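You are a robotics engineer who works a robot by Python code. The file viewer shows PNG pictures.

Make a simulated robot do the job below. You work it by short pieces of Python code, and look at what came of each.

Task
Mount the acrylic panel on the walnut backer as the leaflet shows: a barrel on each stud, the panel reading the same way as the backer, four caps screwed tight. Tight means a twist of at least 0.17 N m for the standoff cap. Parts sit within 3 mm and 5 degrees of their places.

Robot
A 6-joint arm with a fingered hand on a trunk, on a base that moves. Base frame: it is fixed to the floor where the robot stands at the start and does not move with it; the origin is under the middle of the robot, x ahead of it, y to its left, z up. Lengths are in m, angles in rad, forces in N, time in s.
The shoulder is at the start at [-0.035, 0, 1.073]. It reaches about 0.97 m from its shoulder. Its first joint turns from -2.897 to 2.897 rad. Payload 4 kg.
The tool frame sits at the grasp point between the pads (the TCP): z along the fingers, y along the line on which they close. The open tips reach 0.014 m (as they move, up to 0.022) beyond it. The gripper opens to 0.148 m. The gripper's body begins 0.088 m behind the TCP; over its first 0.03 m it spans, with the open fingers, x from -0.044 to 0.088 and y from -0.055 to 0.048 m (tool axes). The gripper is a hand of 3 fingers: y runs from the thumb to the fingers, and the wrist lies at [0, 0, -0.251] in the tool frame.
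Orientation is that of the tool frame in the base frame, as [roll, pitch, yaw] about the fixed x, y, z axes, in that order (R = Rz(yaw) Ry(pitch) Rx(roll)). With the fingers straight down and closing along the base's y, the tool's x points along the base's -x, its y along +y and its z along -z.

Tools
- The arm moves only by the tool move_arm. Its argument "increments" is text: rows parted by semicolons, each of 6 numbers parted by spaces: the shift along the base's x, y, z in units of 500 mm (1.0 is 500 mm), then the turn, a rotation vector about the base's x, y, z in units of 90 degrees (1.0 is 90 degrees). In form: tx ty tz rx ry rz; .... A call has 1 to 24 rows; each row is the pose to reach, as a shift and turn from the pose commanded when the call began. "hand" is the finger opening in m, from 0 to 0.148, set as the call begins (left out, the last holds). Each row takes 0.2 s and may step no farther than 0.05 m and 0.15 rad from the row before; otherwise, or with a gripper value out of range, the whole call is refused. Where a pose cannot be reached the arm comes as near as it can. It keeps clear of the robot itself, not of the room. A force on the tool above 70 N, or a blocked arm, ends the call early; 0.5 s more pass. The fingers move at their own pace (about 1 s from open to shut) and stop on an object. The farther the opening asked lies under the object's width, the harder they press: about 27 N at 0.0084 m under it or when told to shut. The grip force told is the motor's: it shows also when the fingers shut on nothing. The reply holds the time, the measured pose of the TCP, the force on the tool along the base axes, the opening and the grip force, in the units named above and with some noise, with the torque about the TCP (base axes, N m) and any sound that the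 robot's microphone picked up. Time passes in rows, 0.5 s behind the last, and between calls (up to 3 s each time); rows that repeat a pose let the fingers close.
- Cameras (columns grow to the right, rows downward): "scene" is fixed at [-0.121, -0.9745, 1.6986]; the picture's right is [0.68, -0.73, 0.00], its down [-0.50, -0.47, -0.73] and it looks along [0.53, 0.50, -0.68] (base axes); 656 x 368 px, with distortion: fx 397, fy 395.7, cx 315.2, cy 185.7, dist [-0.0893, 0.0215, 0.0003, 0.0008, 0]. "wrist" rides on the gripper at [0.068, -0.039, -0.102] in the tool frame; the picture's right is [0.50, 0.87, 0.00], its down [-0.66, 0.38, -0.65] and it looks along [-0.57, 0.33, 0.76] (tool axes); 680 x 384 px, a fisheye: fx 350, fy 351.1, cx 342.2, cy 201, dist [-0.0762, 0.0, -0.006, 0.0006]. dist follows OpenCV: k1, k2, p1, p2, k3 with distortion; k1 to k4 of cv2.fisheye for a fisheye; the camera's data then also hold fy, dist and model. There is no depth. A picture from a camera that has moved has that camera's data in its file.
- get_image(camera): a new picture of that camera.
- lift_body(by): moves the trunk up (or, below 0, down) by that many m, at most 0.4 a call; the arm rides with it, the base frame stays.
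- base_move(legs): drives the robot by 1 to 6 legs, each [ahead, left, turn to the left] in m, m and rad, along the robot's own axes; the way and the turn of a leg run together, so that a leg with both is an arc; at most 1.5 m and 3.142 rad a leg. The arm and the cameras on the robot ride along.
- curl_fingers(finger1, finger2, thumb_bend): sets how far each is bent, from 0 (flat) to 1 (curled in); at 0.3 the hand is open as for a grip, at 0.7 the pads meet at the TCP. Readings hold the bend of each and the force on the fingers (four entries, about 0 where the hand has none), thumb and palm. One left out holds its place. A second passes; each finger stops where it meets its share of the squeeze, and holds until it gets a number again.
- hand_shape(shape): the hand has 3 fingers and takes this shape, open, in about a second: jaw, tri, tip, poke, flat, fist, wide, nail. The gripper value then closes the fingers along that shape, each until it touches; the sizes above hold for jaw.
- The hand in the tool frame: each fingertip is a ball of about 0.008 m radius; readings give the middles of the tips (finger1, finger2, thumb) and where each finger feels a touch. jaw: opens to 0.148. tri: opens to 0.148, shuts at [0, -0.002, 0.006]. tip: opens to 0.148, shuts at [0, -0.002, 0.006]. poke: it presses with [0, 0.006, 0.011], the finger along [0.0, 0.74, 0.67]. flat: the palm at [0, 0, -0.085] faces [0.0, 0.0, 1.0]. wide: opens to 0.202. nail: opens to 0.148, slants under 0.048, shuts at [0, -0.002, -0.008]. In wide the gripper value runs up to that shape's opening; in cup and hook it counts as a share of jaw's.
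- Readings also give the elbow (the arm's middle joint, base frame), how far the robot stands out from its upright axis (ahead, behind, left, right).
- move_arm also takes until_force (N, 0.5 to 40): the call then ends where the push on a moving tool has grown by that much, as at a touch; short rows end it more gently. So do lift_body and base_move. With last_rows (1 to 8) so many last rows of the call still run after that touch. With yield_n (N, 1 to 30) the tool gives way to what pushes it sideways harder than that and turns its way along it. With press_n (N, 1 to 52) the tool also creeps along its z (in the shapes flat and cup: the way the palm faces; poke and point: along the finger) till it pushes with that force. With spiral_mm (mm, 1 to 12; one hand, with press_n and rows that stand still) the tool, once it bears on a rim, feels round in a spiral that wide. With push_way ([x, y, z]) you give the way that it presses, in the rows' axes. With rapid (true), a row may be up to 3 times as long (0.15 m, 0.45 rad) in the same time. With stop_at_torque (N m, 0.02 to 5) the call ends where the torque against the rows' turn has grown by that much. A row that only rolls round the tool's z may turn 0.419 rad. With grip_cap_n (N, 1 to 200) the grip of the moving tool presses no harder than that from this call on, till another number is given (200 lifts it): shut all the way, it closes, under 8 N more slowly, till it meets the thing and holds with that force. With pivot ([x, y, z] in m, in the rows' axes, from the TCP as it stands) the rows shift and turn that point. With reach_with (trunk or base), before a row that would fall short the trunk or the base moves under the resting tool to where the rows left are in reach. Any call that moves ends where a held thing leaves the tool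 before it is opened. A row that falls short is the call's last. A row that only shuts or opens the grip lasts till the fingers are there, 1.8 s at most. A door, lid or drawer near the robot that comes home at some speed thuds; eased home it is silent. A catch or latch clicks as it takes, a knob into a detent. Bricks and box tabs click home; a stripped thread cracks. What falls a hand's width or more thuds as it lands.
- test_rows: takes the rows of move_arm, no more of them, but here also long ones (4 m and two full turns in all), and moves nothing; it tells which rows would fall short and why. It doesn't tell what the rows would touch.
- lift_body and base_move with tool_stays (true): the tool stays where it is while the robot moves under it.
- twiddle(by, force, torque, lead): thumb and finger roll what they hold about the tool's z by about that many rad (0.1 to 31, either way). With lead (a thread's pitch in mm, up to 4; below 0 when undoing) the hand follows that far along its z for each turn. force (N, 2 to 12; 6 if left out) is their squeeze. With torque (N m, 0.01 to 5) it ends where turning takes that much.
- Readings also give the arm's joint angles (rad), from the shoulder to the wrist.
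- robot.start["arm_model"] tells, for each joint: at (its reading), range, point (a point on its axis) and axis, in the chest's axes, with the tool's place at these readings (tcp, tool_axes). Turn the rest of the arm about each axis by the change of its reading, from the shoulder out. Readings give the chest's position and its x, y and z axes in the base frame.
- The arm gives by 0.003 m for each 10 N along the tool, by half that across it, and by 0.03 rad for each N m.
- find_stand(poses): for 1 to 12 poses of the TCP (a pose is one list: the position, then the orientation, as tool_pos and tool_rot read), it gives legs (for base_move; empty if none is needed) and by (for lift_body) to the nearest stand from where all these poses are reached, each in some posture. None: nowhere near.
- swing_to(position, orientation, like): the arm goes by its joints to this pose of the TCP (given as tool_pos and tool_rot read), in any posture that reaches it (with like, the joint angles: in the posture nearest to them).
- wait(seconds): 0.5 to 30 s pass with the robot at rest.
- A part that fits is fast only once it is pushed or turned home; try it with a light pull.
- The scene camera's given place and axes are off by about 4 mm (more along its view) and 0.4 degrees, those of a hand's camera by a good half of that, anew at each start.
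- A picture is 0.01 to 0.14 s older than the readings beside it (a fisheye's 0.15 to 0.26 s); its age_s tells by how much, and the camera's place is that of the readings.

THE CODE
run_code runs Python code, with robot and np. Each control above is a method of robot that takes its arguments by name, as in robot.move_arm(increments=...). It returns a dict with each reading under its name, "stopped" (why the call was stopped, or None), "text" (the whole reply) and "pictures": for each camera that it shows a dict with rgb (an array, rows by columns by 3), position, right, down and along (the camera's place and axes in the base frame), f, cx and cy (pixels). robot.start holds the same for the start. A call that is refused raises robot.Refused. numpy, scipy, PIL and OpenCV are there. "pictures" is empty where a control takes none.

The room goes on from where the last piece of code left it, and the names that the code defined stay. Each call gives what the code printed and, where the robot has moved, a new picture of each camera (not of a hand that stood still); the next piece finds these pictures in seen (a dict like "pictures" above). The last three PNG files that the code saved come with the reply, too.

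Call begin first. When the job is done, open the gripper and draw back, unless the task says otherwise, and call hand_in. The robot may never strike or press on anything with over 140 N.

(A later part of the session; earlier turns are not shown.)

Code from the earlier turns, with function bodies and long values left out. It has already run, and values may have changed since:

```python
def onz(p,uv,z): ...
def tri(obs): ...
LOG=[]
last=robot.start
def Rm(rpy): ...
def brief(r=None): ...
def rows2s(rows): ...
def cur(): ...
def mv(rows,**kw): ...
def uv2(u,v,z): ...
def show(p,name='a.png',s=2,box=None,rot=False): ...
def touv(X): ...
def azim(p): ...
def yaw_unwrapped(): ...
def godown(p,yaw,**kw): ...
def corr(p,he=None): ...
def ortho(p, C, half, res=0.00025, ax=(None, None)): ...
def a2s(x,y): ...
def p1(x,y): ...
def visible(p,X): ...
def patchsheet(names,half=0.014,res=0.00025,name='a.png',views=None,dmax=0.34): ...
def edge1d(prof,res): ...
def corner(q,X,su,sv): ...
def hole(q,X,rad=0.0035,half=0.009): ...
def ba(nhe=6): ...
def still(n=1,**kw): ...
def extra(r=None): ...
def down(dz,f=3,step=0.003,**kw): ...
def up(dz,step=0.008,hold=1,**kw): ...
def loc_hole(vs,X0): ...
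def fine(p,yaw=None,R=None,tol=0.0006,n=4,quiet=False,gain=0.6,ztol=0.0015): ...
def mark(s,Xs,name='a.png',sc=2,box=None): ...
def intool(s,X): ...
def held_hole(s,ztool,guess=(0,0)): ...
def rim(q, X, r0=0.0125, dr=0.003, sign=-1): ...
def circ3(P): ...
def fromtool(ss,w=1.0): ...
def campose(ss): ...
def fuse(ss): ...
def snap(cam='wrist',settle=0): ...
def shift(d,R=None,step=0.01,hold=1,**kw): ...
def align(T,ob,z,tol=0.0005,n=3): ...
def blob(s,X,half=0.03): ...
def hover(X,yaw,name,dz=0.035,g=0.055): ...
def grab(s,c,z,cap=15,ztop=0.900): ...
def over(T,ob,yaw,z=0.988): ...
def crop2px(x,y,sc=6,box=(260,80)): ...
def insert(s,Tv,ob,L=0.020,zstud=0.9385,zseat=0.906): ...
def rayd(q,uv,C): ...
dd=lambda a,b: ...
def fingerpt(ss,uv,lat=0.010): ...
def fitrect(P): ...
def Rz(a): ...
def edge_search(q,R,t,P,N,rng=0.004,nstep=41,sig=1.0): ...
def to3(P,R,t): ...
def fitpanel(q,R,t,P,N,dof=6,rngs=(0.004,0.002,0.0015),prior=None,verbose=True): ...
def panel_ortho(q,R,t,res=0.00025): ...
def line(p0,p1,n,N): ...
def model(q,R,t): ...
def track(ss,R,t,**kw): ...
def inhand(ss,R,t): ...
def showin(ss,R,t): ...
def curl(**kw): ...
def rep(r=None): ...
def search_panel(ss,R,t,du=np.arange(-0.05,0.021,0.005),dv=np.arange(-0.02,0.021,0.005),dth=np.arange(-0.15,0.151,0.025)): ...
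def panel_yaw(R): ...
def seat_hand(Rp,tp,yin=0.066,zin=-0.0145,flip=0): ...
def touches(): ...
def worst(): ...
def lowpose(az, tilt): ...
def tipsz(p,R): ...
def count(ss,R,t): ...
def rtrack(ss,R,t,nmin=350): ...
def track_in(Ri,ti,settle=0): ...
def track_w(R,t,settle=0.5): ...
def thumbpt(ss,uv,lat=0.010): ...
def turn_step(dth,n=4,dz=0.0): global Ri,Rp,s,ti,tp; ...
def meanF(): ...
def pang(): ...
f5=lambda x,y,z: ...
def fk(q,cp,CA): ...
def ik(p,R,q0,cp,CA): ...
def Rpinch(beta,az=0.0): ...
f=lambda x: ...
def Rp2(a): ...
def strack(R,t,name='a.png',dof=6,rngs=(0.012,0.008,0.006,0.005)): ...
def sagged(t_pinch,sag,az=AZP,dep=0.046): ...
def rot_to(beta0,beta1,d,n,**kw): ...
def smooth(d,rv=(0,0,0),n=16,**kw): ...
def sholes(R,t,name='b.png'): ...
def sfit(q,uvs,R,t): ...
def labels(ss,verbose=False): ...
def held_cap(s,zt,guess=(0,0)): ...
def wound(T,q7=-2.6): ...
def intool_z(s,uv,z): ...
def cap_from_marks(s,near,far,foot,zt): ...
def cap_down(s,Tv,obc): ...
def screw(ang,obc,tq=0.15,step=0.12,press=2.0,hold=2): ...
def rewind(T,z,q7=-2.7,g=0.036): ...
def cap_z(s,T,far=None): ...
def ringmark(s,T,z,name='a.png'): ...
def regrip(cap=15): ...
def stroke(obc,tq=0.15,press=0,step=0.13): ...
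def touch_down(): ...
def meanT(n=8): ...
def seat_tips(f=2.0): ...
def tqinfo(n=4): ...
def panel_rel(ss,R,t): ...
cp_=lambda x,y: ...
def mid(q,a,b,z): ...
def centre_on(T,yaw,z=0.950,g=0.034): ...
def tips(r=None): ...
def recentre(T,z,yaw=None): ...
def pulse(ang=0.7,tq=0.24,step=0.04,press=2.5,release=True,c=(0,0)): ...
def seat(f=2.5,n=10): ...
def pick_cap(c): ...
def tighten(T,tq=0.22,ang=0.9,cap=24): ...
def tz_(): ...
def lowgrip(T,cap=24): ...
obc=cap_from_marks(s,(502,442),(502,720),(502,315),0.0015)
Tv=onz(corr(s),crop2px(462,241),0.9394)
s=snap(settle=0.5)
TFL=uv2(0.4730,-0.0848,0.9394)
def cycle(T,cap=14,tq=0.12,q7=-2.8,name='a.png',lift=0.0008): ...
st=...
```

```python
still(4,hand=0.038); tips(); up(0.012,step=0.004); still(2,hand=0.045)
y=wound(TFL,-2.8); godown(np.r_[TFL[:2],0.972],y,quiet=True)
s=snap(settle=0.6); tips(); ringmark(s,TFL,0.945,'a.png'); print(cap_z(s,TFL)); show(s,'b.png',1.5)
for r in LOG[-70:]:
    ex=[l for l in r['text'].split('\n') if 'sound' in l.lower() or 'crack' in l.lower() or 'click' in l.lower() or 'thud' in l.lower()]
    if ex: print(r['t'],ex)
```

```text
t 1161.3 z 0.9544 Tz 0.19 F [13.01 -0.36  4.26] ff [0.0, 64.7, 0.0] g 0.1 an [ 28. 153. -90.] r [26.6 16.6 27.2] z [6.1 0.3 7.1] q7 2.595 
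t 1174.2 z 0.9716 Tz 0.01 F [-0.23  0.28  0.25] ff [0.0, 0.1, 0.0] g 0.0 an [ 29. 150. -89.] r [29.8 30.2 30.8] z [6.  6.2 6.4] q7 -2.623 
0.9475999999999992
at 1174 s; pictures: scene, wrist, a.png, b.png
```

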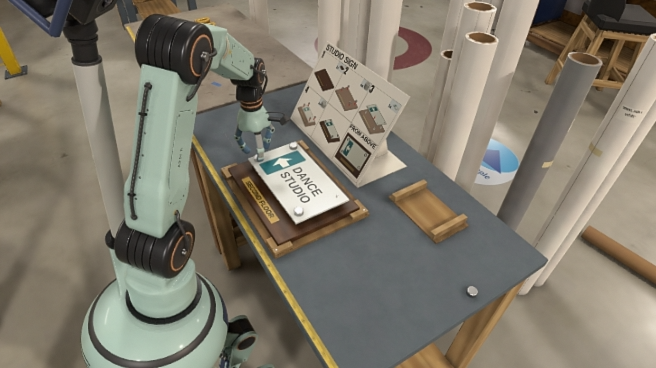

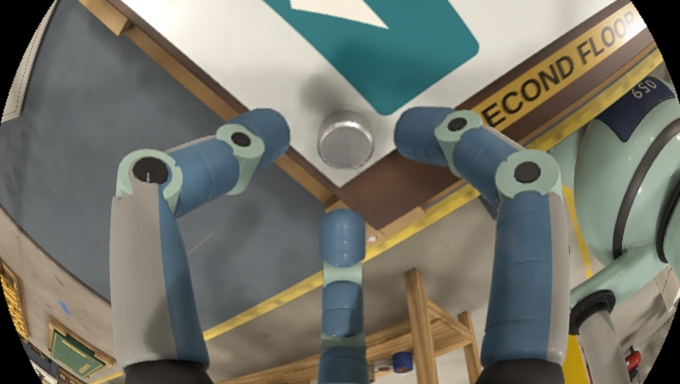

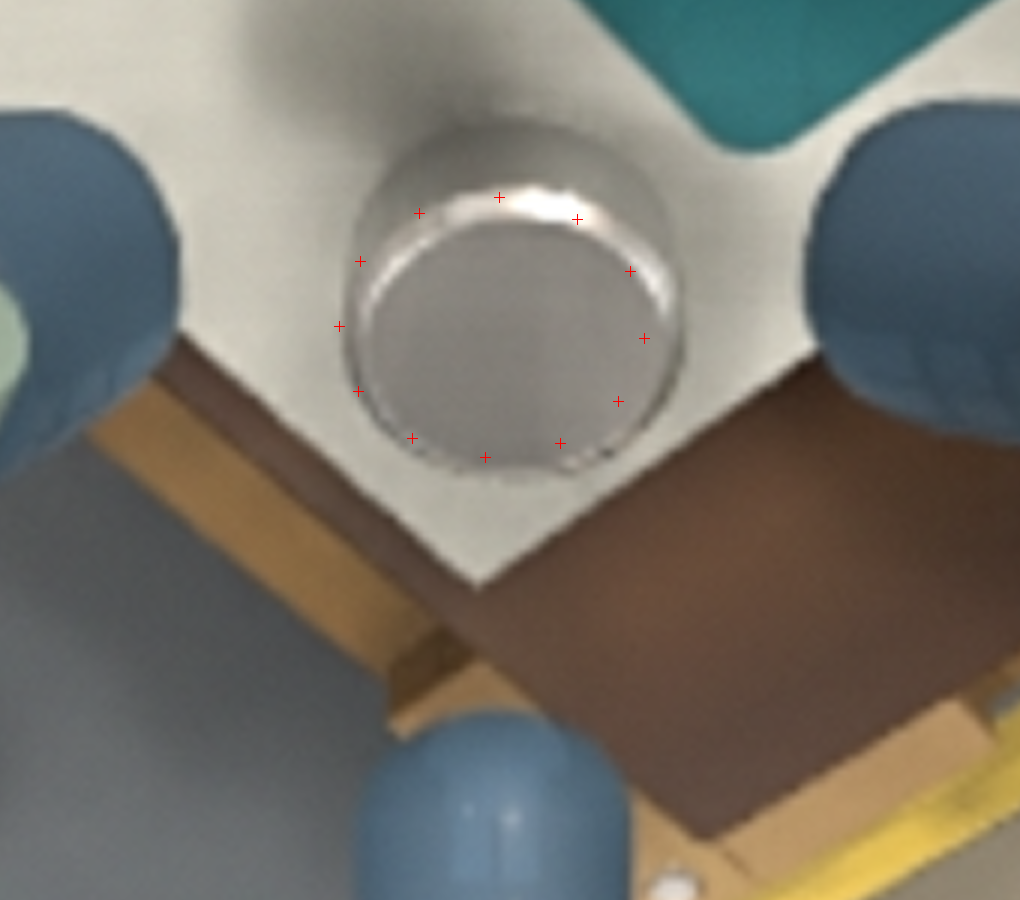

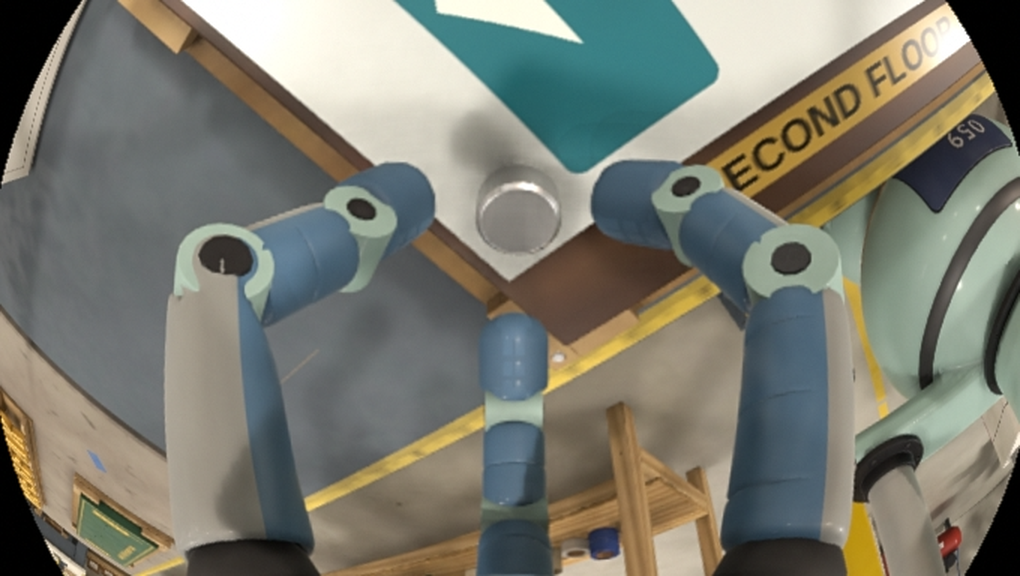

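```python
for r in LOG:
    if r.get('t') and r['t']>1122: print(r['t'],r['tool_pos'],r['wrist_force'],r['finger forces'][:5],r['finger_gap'],r['stopped'] or '') if np.linalg.norm(r['wrist_force'])>5 or max(r['finger forces'])>20 else None
sA=s
godown(np.r_[TFL[:2],0.975],y-np.pi,quiet=True); sB=snap(settle=0.6); ringmark(sB,TFL,0.945,'a.png'); show(sB,'b.png',1.5)
for q in (sA,sB):
    try: print(track_w(Rp2(0.0095),uv2(0.5339,-0.210,0.932)) if q is sB else '')
    except Exception as e: print(e)
```

```text
1127.5 [0.4247, -0.2134, 0.9475] [-12.4, 6.2, 0.3] [0.0, 16.6, 0.0, 0.0, 0.1] 0.0052 
1132.2 [0.4343, -0.2124, 0.9484] [10.5, 6.2, 2.1] [0.0, 31.1, 0.0, 0.0, 17.9] 0.0019 
1153.7 [0.4277, -0.2148, 0.9477] [-4.4, 4.4, -1.2] [11.1, 13.5, 0.1, 0.1, 11.5] 0.0123 
1158.3 [0.4338, -0.2118, 0.9473] [12.5, 8.6, 0.8] [0.1, 17.6, 0.0, 0.2, 0.0] 0.0013 
1161.3 [0.4451, -0.2106, 0.9544] [19.0, -1.7, 14.3] [0.0, 64.7, 0.0, 0.0, 0.1] 0.0388 
  panel n 637 t [ 0.5332 -0.2109  0.933 ] rpy [ 0.0029 -0.0075 -3.1315]
  in hand t [-138.2168   15.6649   41.3361] rot [ 0.0054 -0.0118  1.8889]
({'position': array([ 0.3876, -0.1501,  1.0763]), 'right': array([0.8451, 0.5345, 0.0038]), 'down': array([ 0.4021, -0.6405,  0.6544]), 'along': array([ 0.3522, -0.5515, -0.7563]), 'f': 350.0, 'cx': 342.2, 'cy': 201.0, 'fy': 351.1, 'dist': array([-0.0762,  0.    , -0.006 ,  0.0006]), 'model': 'fisheye', 'age_s': 0.196, 'rgb': array([[[0, 0, 0],
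        [0, 1, 0],
        [1, 2, 2],
        ...,
        [0, 0, 0],
        [0, 0, 0],
        [2, 1, 1]],

       [[1, 0, 0],
        [1, 1, 1],
        [0, 0, 0],
        ...,
        [0, 0, 0],
        [1, 1, 1],
        [1, 1, 1]],

       [[1, 1, 1],
        [1, 1, 1],
        [0, 0, 1],
        ...,
        [0, 0, 0],
        [0, 0, 0],
        [0, 0, 0]],

       ...,

       [[0, 0, 0],
        [0, 0, 1],
        [1, 1, 1],
        ...,
        [0, 0, 0],
        [0, 1, 0],
        [1, 1, 0]],

       [[0, 0, 0],
        [0, 0, 0],
        [0, 0, 0],
        ...,
        [0, 1, 0],
        [0, 1, 1],
        [0, 0, 0]],

       [[0, 0, 0],
        [0, 0, 0],
        [0, 0, 0],
        ...,
        [0, 0, 0],
        [0, 0, 0],
        [0, 1, 1]]], shape=(384, 680, 3), dtype=uint8), 'tool_pos': array([ 0.43  , -0.2163,  0.9745]), 'tool_rot': array([ 3.1387, -0.0017,  1.6111]), 'raw_tool': array([ 0.4297, -0.2159,  0.9748]), 'raw_cam': array([ 0.388 , -0.1503,  1.076 ]), 'fused': True}, array([[-0.9616, -0.2743,  0.008 ],
       [ 0.2743, -0.9616,  0.0008],
       [ 0.0075,  0.0029,  1.    ]]), array([ 0.4514, -0.3537,  0.933 ]), array([[ 0.3128, -0.9498,  0.0022],
       [-0.9498, -0.3128,  0.0109],
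       [-0.0097, -0.0055, -0.9999]]), array([-0.1382,  0.0157,  0.0413]))
at 1182 s; pictures: scene, wrist, a.png, b.png
```

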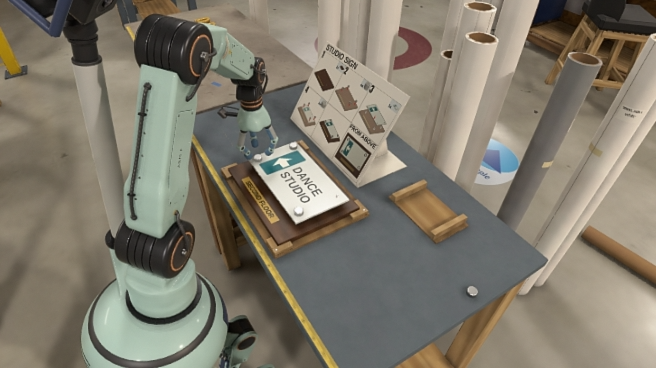

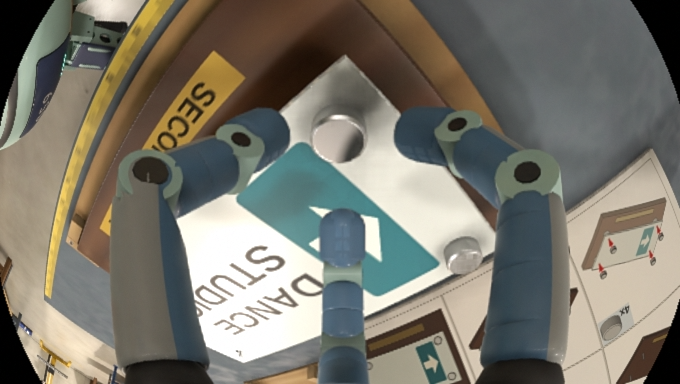

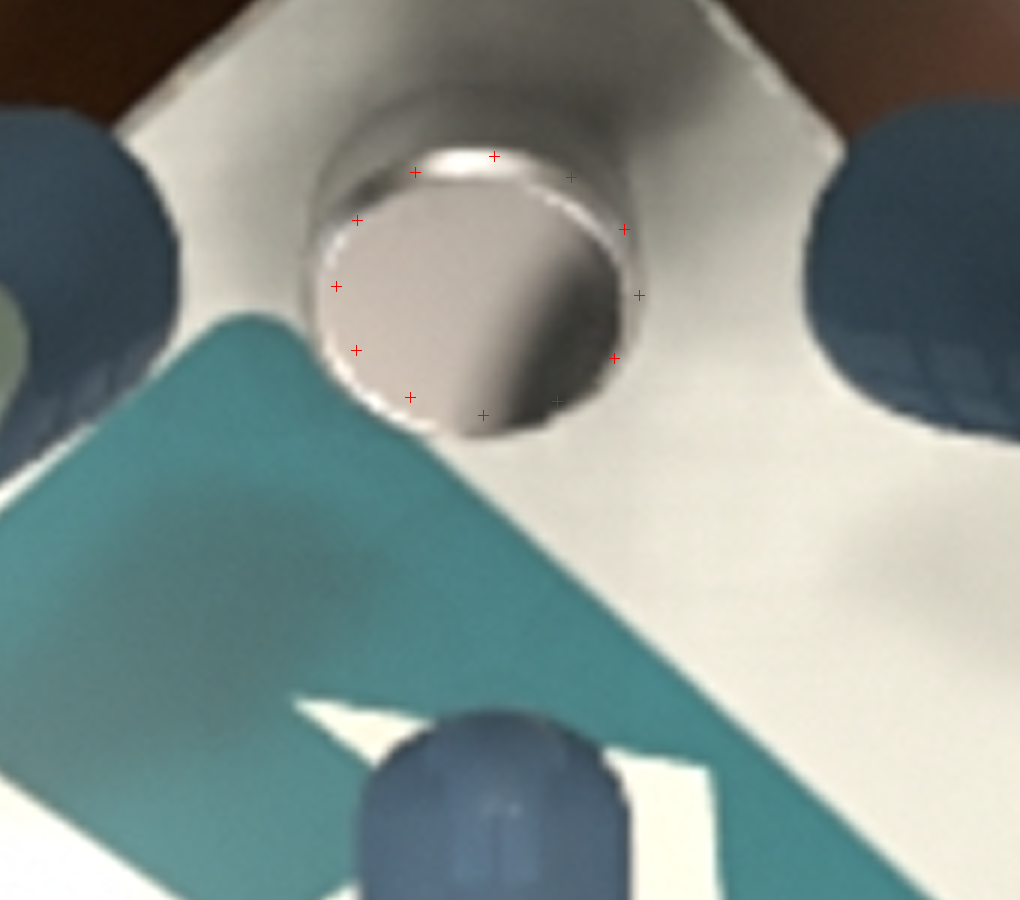

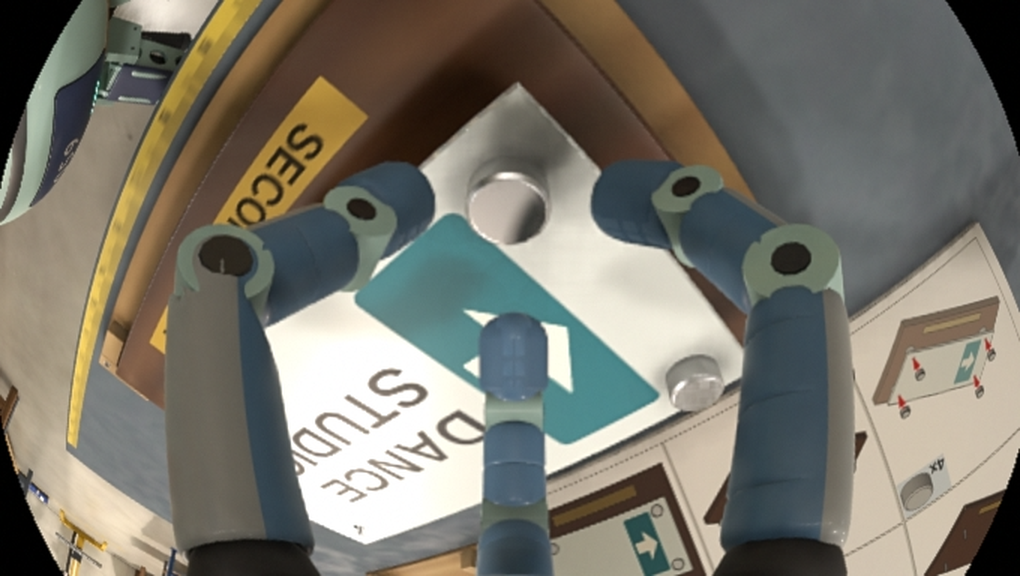

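```python
bx=(260,90)
X,res=tri([(corr(sA),crop2px(513,343,box=bx)),(corr(sB),crop2px(472,306,box=bx))]); print(touv(X),res)
TFL=np.r_[X[:2],0.9394]
def screw2(ang,c,tq=0.12,step=0.13,lead=0.0008):
    n=int(np.ceil(abs(ang)/step)); rows=[np.r_[0,0,-lead*ang*(i+1)/n/(2*np.pi),0,0,-ang*(i+1)/n] for i in range(n)]
    pv=cur()[1]@np.array([c[0],c[1],0.008]); y0=yaw_unwrapped()
    r=mv(rows+[rows[-1]],stop_at_torque=tq,pivot=[float(x) for x in pv])
    print('turned %.2f'%(y0-yaw_unwrapped()),end=' '); tips(); print('    touch z',tz_()); return r
def ok_grip():
    ft=np.array(last['fingertips']); r=np.hypot(ft[:,0],ft[:,1]); return r.min()>0.0135 and r.mean()>0.0152 and np.linalg.norm(meanF()[:2])<7
def cycle2(T,z,cap=12,tq=0.11,q7=-2.8,name='a.png',lead=0.0008):
    still(3,hand=0.038)
    if last['tool_pos'][2]<0.951: up(0.002,step=0.003,hold=0)
    y=wound(T,q7); dy=y-yaw_unwrapped(); n=int(np.ceil(abs(dy)/0.3))
    mv([np.r_[0,0,0,0,0,dy*(i+1)/n] for i in range(n)])
    if last['tool_pos'][2]>0.956: recentre(T,0.955)
    recentre(T,z); s=snap(settle=0.5); ringmark(s,T,0.945,name); print('cap_z',cap_z(s,T),'tool',touv(s['tool_pos'])-touv(T))
    still(2,hand=0.030,grip_cap_n=cap); still(4,hand=0.0); tips(); print('    touch z',tz_()); c=circ3(last['fingertips'])[0]*0.5
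    while last['joint angles'][6]<2.5:
        if not ok_grip(): print('bad grip'); still(2,hand=0.030); return 'bad'
        r=screw2(min(1.35,2.75-last['joint angles'][6]),c,tq=tq,lead=lead)
        if r['stopped']: still(2,hand=0.030); return 'stop'
    return None
print(cycle2(TFL,0.9497))
```

```text
[ 0.4723 -0.0859  0.9469] [array([-0.4,  0. ]), array([-0.4, -0. ])]
cap_z 0.9482999999999991 tool [-0.0005 -0.0011  0.0108]
t 1191.4 z 0.9497 Tz 0.01 F [0.02 0.47 0.14] ff [7.4, 8.4, 0.0] g 8.8 an [ 31. 151. -89.] r [17.  18.5 17.8] z [5.8 5.6 4.8] q7 -2.623 
    touch z [0.0049, 0.0046, 0.0045]
turned 1.35 t 1194.0 z 0.9494 Tz -0.03 F [-1.  -0.1 -0.8] ff [8.2, 8.4, 0.0] g 8.4 an [ 29. 151. -89.] r [17.2 18.5 17.8] z [6.3 5.6 4.8] q7 -1.272 
    touch z [0.0064, 0.0061, 0.0053]
turned 1.35 t 1196.8 z 0.9483 Tz 0.03 F [-2.1  1.  -0.3] ff [9.6, 9.3, 0.1] g 11.8 an [ 29. 151. -89.] r [17.2 18.5 17.8] z [6.3 5.6 4.8] q7 0.079 
    touch z [0.0047, 0.0062, 0.0047]
turned 1.35 t 1200.0 z 0.9475 Tz 0.07 F [-1.6 -0.3  0. ] ff [6.7, 7.9, 0.1] g 7.8 an [ 24. 151. -89.] r [15.8 17.1 17.5] z [5.  6.3 5. ] q7 1.428 
    touch z [0.0048, 0.0052, 0.0049]
turned 1.32 t 1202.6 z 0.9482 Tz 0.01 F [-0.9  0.2  0.2] ff [6.4, 8.3, 0.0] g 8.1 an [ 31. 151. -89.] r [15.3 17.1 16.1] z [5.4 6.3 5.7] q7 2.752 
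    touch z [0.0052, 0.0047, 0.0055]
None
at 1203 s; pictures: scene, wrist, a.png
```

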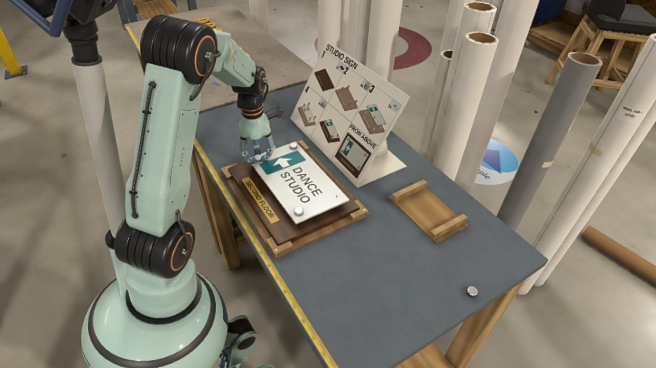

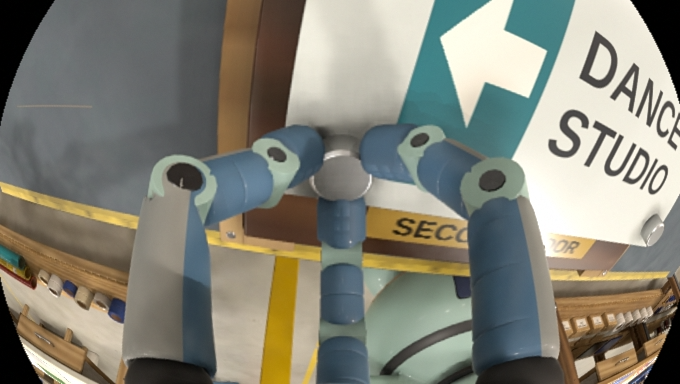

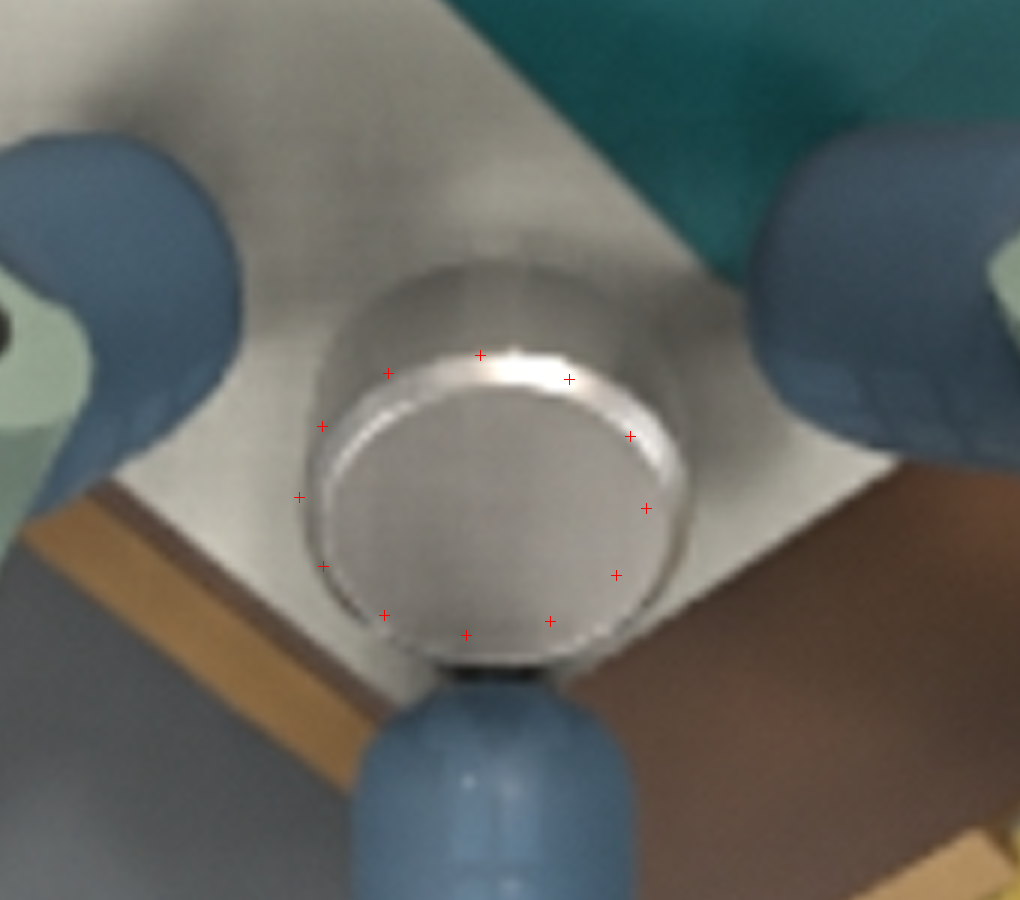

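```python
for k in range(3):
    st=cycle2(TFL,0.9492,cap=16,tq=0.10,name='abc'[k]+'.png'); print(st)
    if st: break
```

```text
cap_z 0.9461999999999994 tool [ 0.0007 -0.0005  0.0092]
t 1213.8 z 0.9471 Tz 0.01 F [0.04 0.   0.33] ff [11.3, 12.2, 0.1] g 15.8 an [ 25. 147. -87.] r [14.9 15.7 12.8] z [3.3 4.4 5. ] q7 -2.615 
    touch z [0.0063, 0.0041, 0.0045]
bad grip
bad
at 1215 s; pictures: scene, wrist, a.png
```

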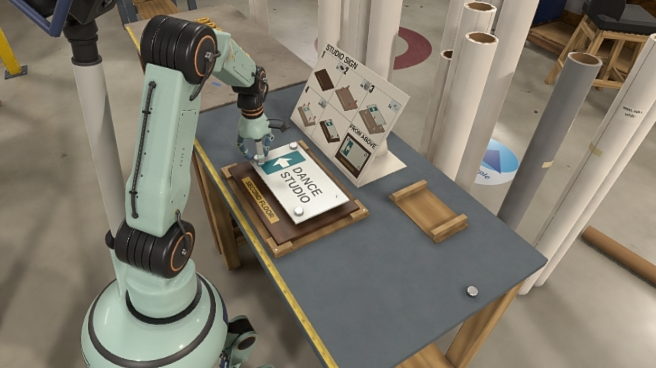

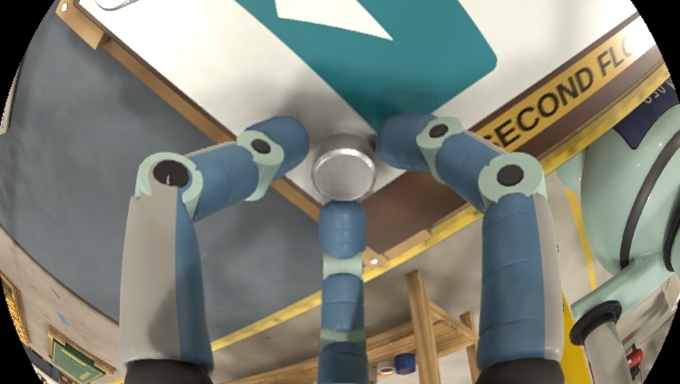

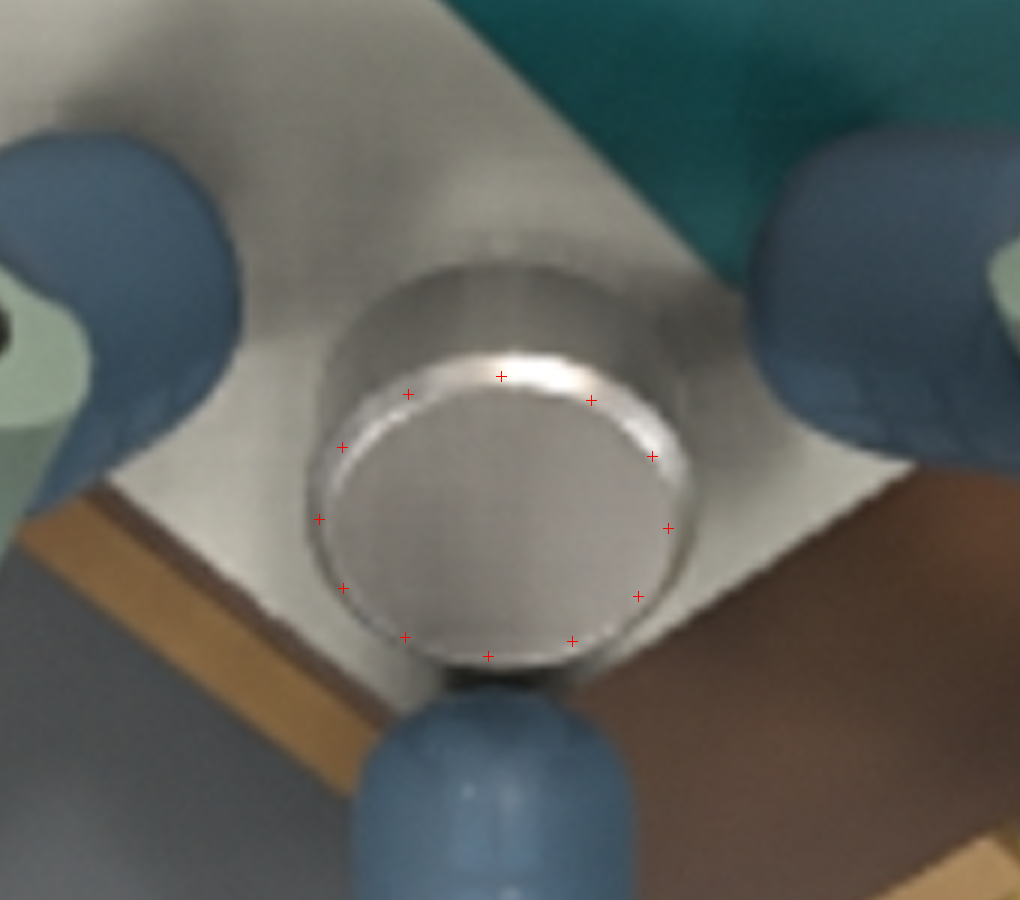

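```python
def cycle2(T,z,cap=12,tq=0.08,q7=-2.8,name='a.png',lead=0.0008):
    still(3,hand=0.038)
    if last['tool_pos'][2]<0.951: up(0.002,step=0.003,hold=0)
    y=wound(T,q7); dy=y-yaw_unwrapped(); n=int(np.ceil(abs(dy)/0.3))
    mv([np.r_[0,0,0,0,0,dy*(i+1)/n] for i in range(n)])
    if last['tool_pos'][2]>0.956: recentre(T,0.955)
    recentre(T,z); s=snap(settle=0.5); ringmark(s,T,0.945,name); print('cap_z',cap_z(s,T),'tool',touv(s['tool_pos'])-touv(T))
    still(2,hand=0.030,grip_cap_n=cap); still(4,hand=0.0); tips(); print('    touch z',tz_())
    for k in range(2):
        if ok_grip(): break
        still(3,hand=0.031); shift([0,0,0.0008],hold=2); still(4,hand=0.0); print('regrip',end=' '); tips()
    c=circ3(last['fingertips'])[0]*0.5
    while last['joint angles'][6]<2.5:
        if not ok_grip(): print('bad grip'); still(2,hand=0.030); return 'bad'
        r=screw2(min(1.35,2.75-last['joint angles'][6]),c,tq=tq,lead=lead)
        if r['stopped']: still(2,hand=0.030); return 'stop'
    return None
for k in range(3):
    st=cycle2(TFL,0.9497,cap=12,tq=0.08,name='abc'[k]+'.png',lead=0.0005); print(st)
    if st: break
```

```text
cap_z 0.9477999999999992 tool [-0.0002  0.0007  0.0105]
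t 1221.4 z 0.9494 Tz 0.01 F [ 0.23 -0.19  0.27] ff [7.9, 7.1, 0.0] g 8.0 an [ 29. 151. -90.] r [18.2 17.6 16.9] z [4.7 5.1 5.5] q7 -2.621 
    touch z [0.0048, 0.005, 0.0051]
turned 1.35 t 1224.0 z 0.9505 Tz 0.03 F [ 1.6 -3.9 -0.4] ff [8.9, 8.5, 0.1] g 12.2 an [ 29. 152. -90.] r [18.2 17.7 16.9] z [4.7 4.5 5.5] q7 -1.279 
    touch z [0.0047, 0.0053, 0.0057]
turned 1.35 t 1226.5 z 0.9486 Tz 0.04 F [-1.3 -2.6  0.3] ff [9.6, 8.8, 0.1] g 12.0 an [ 27. 150. -90.] r [18.1 16.5 16.9] z [4.1 4.6 5.5] q7 0.072 
    touch z [0.0057, 0.0048, 0.0042]
turned 1.35 t 1229.0 z 0.9499 Tz 0.0 F [-1.5 -1.5 -0.1] ff [10.0, 10.1, 0.0] g 11.6 an [ 31. 150. -90.] r [18.3 18.8 16.9] z [4.4 5.4 5.5] q7 1.433 
    touch z [0.0053, 0.0048, 0.0045]
turned 1.32 t 1231.6 z 0.9494 Tz -0.01 F [0.6 1.9 0. ] ff [7.1, 5.9, 0.0] g 8.7 an [ 27. 150. -90.] r [19.  17.8 16.9] z [5.5 4.4 5.5] q7 2.752 
    touch z [0.0053, 0.0055, 0.0047]
None
cap_z 0.9461999999999994 tool [-0.0001 -0.0004  0.0102]
t 1240.7 z 0.9492 Tz 0.02 F [ 0.03 -0.02  0.29] ff [7.9, 7.7, 0.1] g 8.6 an [ 31. 150. -90.] r [17.2 18.4 18.5] z [5.7 6.5 5.9] q7 -2.611 
    touch z [0.0066, 0.0051, 0.0062]
turned 1.35 t 1243.5 z 0.9493 Tz 0.05 F [ 0.3 -0.2 -0.1] ff [7.7, 7.0, 0.0] g 8.4 an [ 31. 150. -87.] r [17.2 18.4 17. ] z [5.7 6.5 6.4] q7 -1.271 
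    touch z [0.0067, 0.0062, 0.0066]
turned 1.35 t 1246.0 z 0.9486 Tz 0.06 F [-0.7 -0.3  0.3] ff [8.2, 7.7, 0.0] g 8.1 an [ 26. 150. -90.] r [16.9 18.4 17.5] z [5.1 6.5 6. ] q7 0.079 
    touch z [0.0057, 0.0058, 0.0058]
turned 1.35 t 1249.2 z 0.9489 Tz 0.01 F [-1.8  1.9  0.5] ff [9.9, 10.1, 0.0] g 12.5 an [ 26. 150. -90.] r [17.5 17.2 17.5] z [6.7 5.1 6. ] q7 1.426 
    touch z [0.0058, 0.0059, 0.006]
turned 1.22 t 1252.0 z 0.9488 Tz 0.12 F [-0.2 -0.1 -0.7] ff [11.4, 11.1, 0.0] g 11.7 an [ 25. 145. -91.] r [17.6 18.5 16.9] z [4.2 5.2 6.1] q7 2.655 stopped in row 11: the torque grew by the amount asked; the 
    touch z [0.0054, 0.0052, 0.006]
stop
at 1254 s; pictures: scene, wrist, a.png, b.png
```

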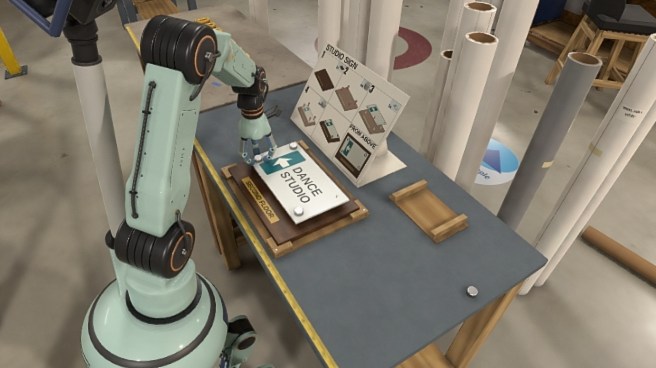

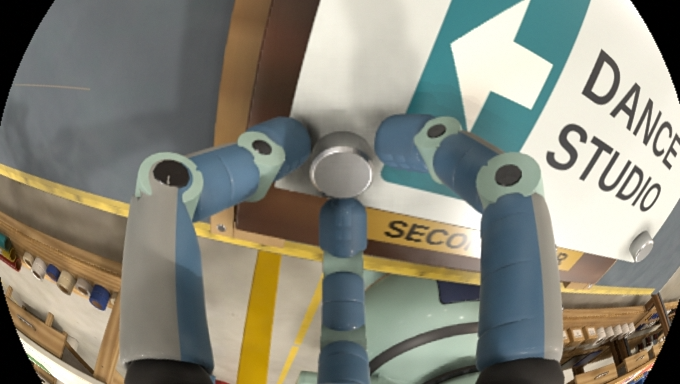

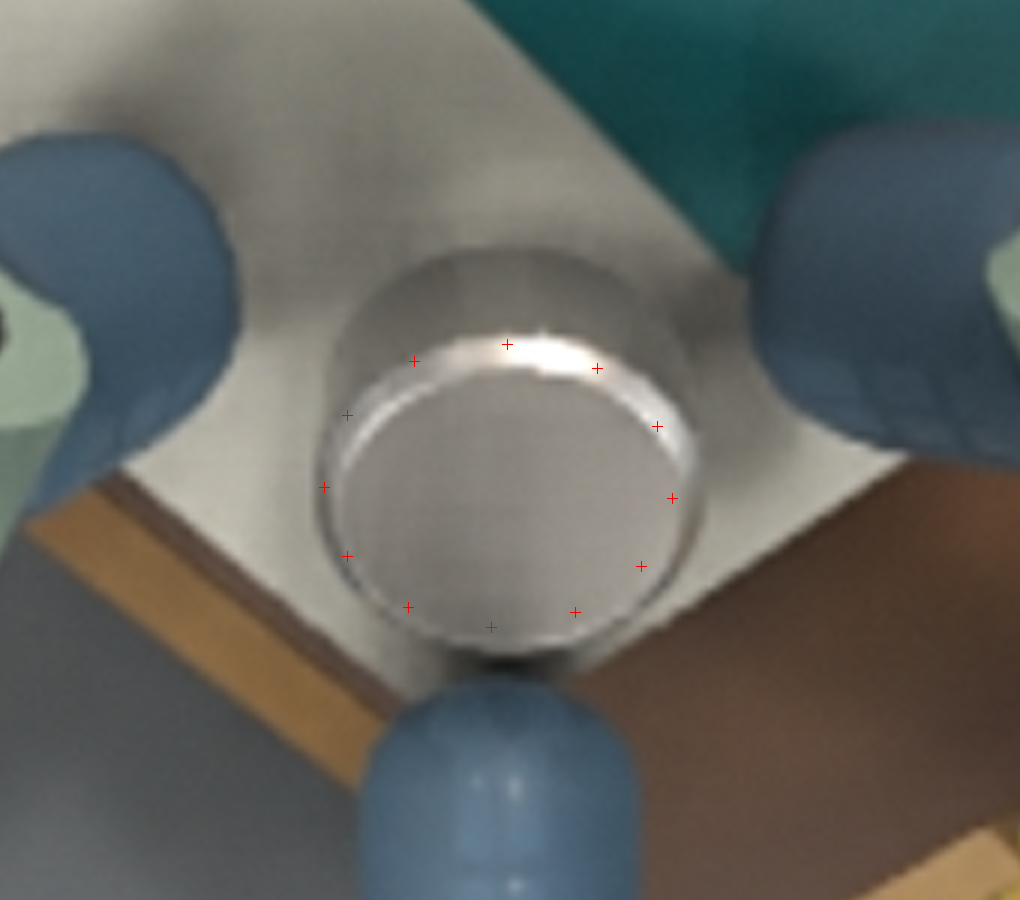

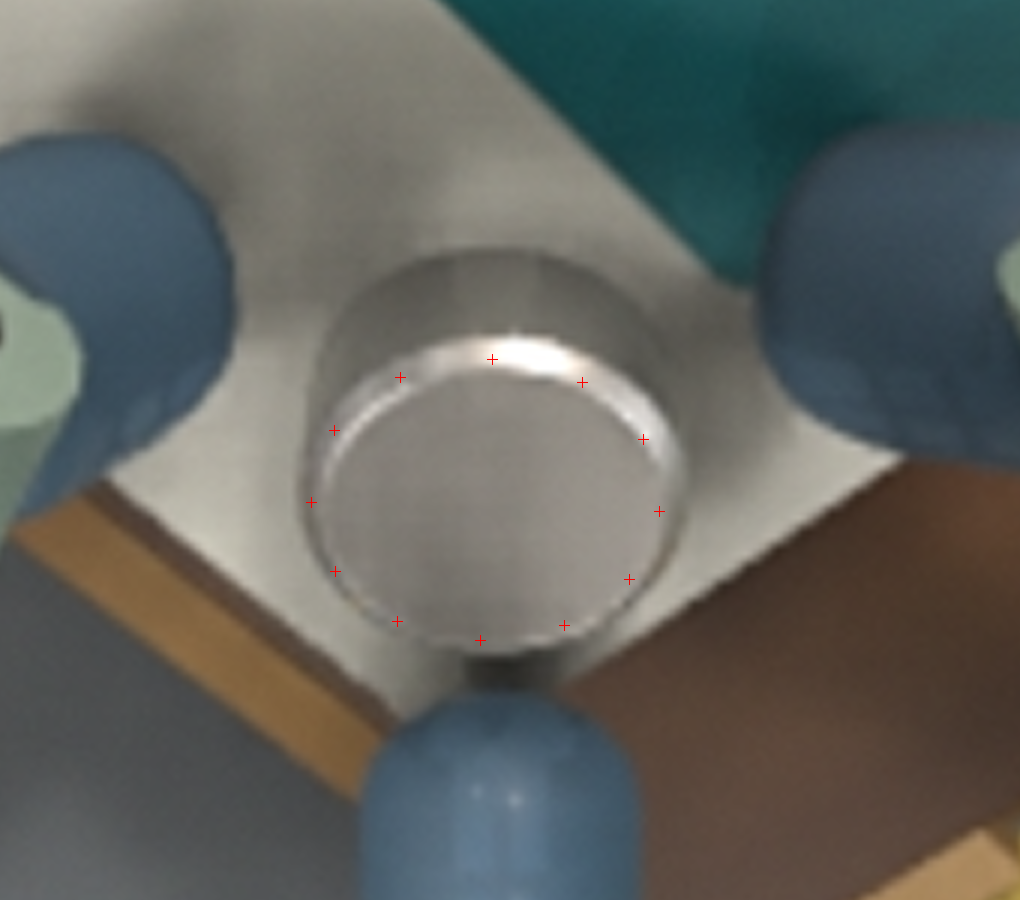

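```python
def final(T,q7=None,tq=0.25,cap=26,ang=0.9):
    still(3,hand=0.038); up(0.002,step=0.003,hold=0)
    if q7 is not None:
        y=wound(T,q7); dy=y-yaw_unwrapped(); n=int(np.ceil(abs(dy)/0.3))
        mv([np.r_[0,0,0,0,0,dy*(i+1)/n] for i in range(n)])
    recentre(T,0.9505); still(3,hand=0.030)
    for i in range(12):
        shift([0,0,-0.0005],hold=2)
        if meanF()[2]>1.0 or any(z is not None and z>0.012 for z in tz_()): break
    print('touch',last['tool_pos'][2],meanF(),tz_())
    shift([0,0,0.0011],hold=2)
    still(4,hand=0.0,grip_cap_n=cap); still(2); tips(); print(touches())
    c=circ3(last['fingertips'])[0]
    st,T0=pulse(ang=ang,tq=tq,step=0.04,press=1.5,release=False,c=c*0.5)
    r=still(1); tips(); print(touches())
    ft=np.array(last['fingertips']); an=np.degrees(np.arctan2(ft[:,1],ft[:,0]))
    still(3,hand=0.031); tips(); return st
final(TFL,q7=0.5)
```

```text
touch 0.9479 [0.41 0.36 1.2 ] [None, None, None]
t 1266.9 z 0.9491 Tz -0.02 F [-1.22  2.19  0.57] ff [23.0, 22.5, 0.0] g 26.0 an [ 29. 149. -91.] r [16.7 17.7 15.9] z [4.4 5.1 5.6] q7 0.688 
[[0.0108, 0.0069, 0.005], [-0.0107, 0.0067, 0.006], [-0.0014, -0.0122, 0.0069]]
turned 0.65 stopped in row 18: the torque grew by the amount asked; the commanded pose is now the measured one
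t 1272.7 z 0.9469 Tz 0.21 F [-0.9  0.1  0.7] ff [26.7, 23.7, 0.0] g 26.1 an [ 29. 155. -90.] r [18.1 17.6 16.2] z [5.1 5.1 4.8] q7 1.333 stopped in row 18: the torque grew by the amount asked; the 
   [[0.0114, 0.0057, 0.0053], [-0.012, 0.0053, 0.0052], [0.0002, -0.0114, 0.0046]] ['stopped in row 18: the torque grew by the amount asked; the commanded pose is now the measured one']
t 1273.2 z 0.9469 Tz 0.16 F [-1.56  0.28  0.56] ff [27.1, 24.0, 0.1] g 25.9 an [ 29. 155. -90.] r [18.1 17.6 16.2] z [5.1 5.1 4.8] q7 1.335 
t 1273.6 z 0.9469 Tz 0.14 F [-2.06  0.17  0.69] ff [27.3, 24.0, 0.0] g 25.7 an [ 29. 154. -90.] r [18.1 16.6 16.2] z [5.1 5.1 4.8] q7 1.335 
[[0.0122, 0.0071, 0.0047], [-0.0106, 0.0058, 0.0039], [-0.001, -0.0108, 0.0045]]
t 1275.1 z 0.9466 Tz 0.01 F [-0.74  0.14  0.47] ff [0.0, 0.0, 0.0] g 0.1 an [ 27. 151. -91.] r [21.6 22.2 22.7] z [6.2 5.1 6.1] q7 1.34
at 1275 s; pictures: scene, wrist
```

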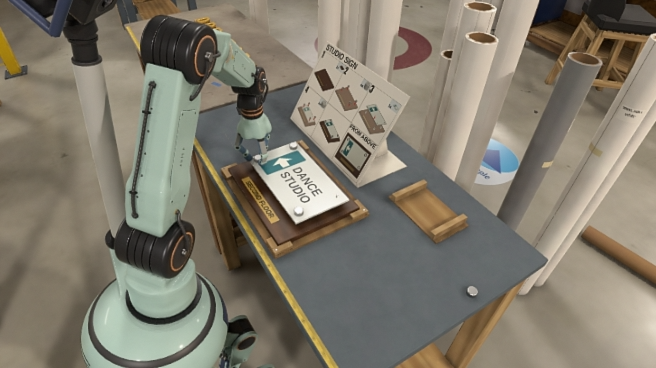

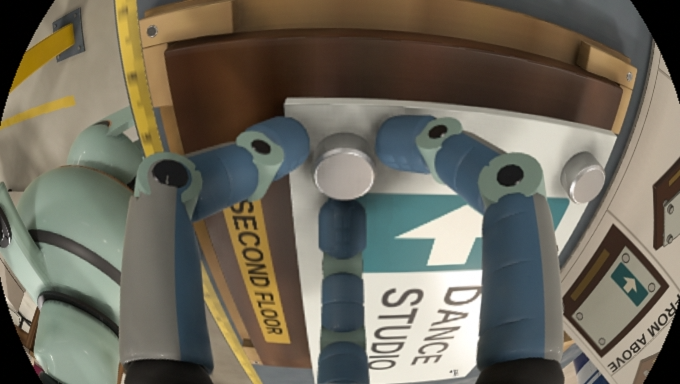

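```python
def again(tq=0.26,cap=26,ang=0.6):
    still(4,hand=0.0,grip_cap_n=cap); still(2); tips(); print(touches())
    c=circ3(last['fingertips'])[0]
    st,T0=pulse(ang=ang,tq=tq,step=0.04,press=1.5,release=False,c=c*0.5)
    r=still(1); tips(); print(touches())
    still(3,hand=0.031); tips(); return st
shift([0,0,0.0005],hold=2)
again()
```

```text
t 1277.8 z 0.9464 Tz -0.01 F [-0.51  0.14  0.04] ff [22.9, 21.6, 0.0] g 26.1 an [ 29. 153. -90.] r [13.9 16.1 14. ] z [5.  4.  4.8] q7 1.339 
[[0.0108, 0.0062, 0.007], [-0.0106, 0.0059, 0.0044], [-0.0004, -0.0119, 0.0049]]
turned 0.38 stopped in row 11: the torque grew by the amount asked; the commanded pose is now the measured one
t 1281.2 z 0.9467 Tz 0.28 F [-1.1 -0.5  0.1] ff [23.0, 25.5, 0.0] g 25.7 an [ 20. 143. -90.] r [14.3 15.3 13.2] z [5.2 4.5 4.4] q7 1.712 stopped in row 11: the torque grew by the amount asked; the 
   [[0.0109, 0.006, 0.0094], [-0.01, 0.0082, 0.0052], [-0.0009, -0.0114, 0.005]] ['stopped in row 11: the torque grew by the amount asked; the commanded pose is now the measured one']
t 1281.9 z 0.9465 Tz 0.29 F [0.51 0.78 0.21] ff [23.1, 26.2, 0.0] g 26.2 an [ 30. 150. -90.] r [14.8 16.3 13.2] z [4.6 5.5 4.4] q7 1.712 
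t 1282.6 z 0.9465 Tz 0.29 F [1.27 0.74 0.19] ff [23.3, 26.1, 0.0] g 26.6 an [ 32. 150. -90.] r [13.6 16.3 13.2] z [4.  5.5 4.4] q7 1.712 
[[0.0094, 0.0084, 0.0081], [-0.0121, 0.0078, 0.0048], [0.0001, -0.0107, 0.0052]]
t 1284.0 z 0.9468 Tz 0.04 F [0.62 0.41 0.48] ff [0.0, 0.0, 0.1] g 0.1 an [ 28. 147. -91.] r [24.2 23.1 23. ] z [5.9 6.3 5.9] q7 1.719
at 1284 s; pictures: scene, wrist
```

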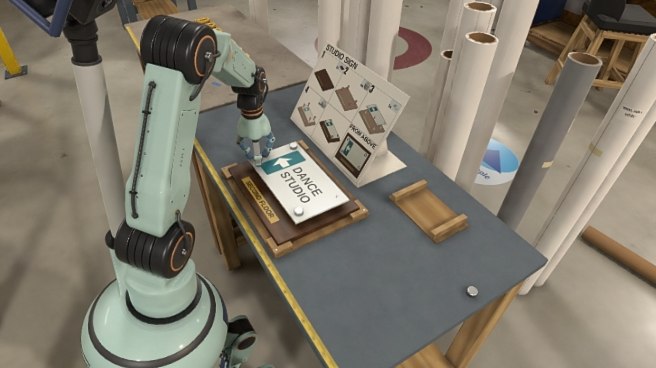

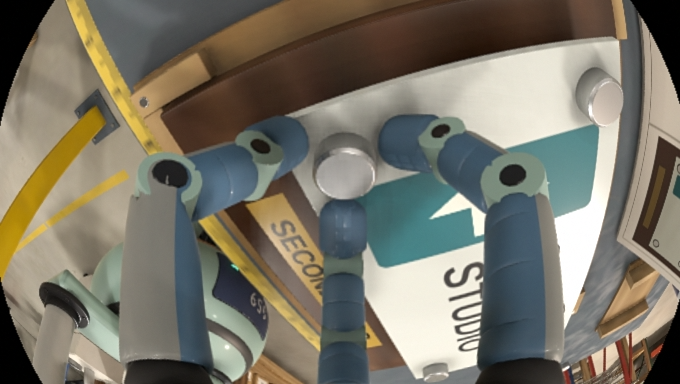

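```python
still(2,hand=0.038); up(0.004,step=0.002); still(2,hand=0.045); up(0.05,step=0.01)
X=uv2(0.73,-0.725,0.892); y=wound(X,-0.5)
print(robot.find_stand(poses=[[float(X[0]),float(X[1]),z,np.pi,0,float(y)] for z in (0.893,0.99)])['text'])
godown(uv2(0.55,-0.55,1.02),y,quiet=True); brief(); print(last['joint angles'])
p0=cur()[0]
print(robot.test_rows(increments=rows2s([np.r_[np.r_[X[:2],0.99]-p0,0,0,0],np.r_[np.r_[X[:2],0.892]-p0,0,0,0]]))['text'])
```

```text
legs: [[0.225, 0.0, 0.0]]
by: -0.1
t 1291.5 pos [0.3729, -0.6826, 1.0215] rot [3.138, -0.003, 1.28] F [-1.3, 0.3, 0.5] T [-0.01, 0.01, -0.01] gap 0.0445 grip 0.1 stop None
[0.426, 0.117, 0.0, 1.854, 0.087, 1.014, -0.461]
every row is in reach
fingertips at the last pose, as now bent (base frame): [[0.515, -0.883, 0.884], [0.5, -0.933, 0.884], [0.464, -0.895, 0.884]]
at 1292 s; pictures: scene, wrist
```

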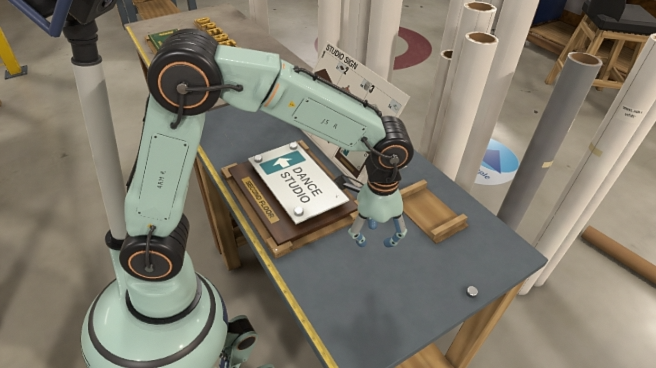

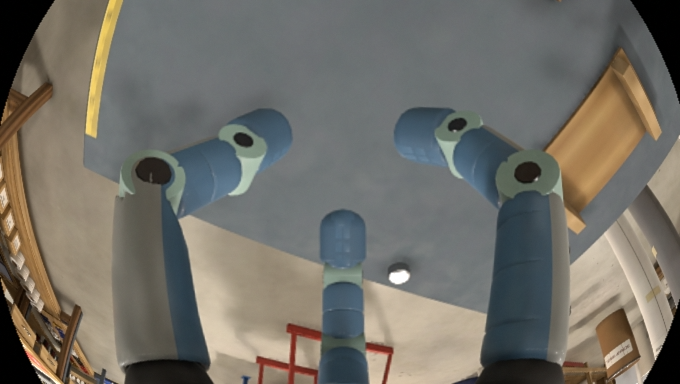

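```python
s,c4=hover(X,y,'a.png',dz=0.04,g=0.05); brief(); print(last['joint angles'])
```

```text
score 4.3568044 found [ 0.7245 -0.7201  0.892 ] rad 0.01196627040059204 moved [-3.8653  6.2624  0.    ]
t 1295.3 pos [0.4944, -0.9017, 0.9316] rot [-3.138, 0.003, 1.279] F [-0.4, 0.5, 0.8] T [0.02, -0.02, 0.01] gap 0.0496 grip 0.0 stop None
[0.543, 0.915, 0.0, 0.735, 0.086, 1.349, -0.55]
at 1295 s; pictures: scene, wrist, a.png
```

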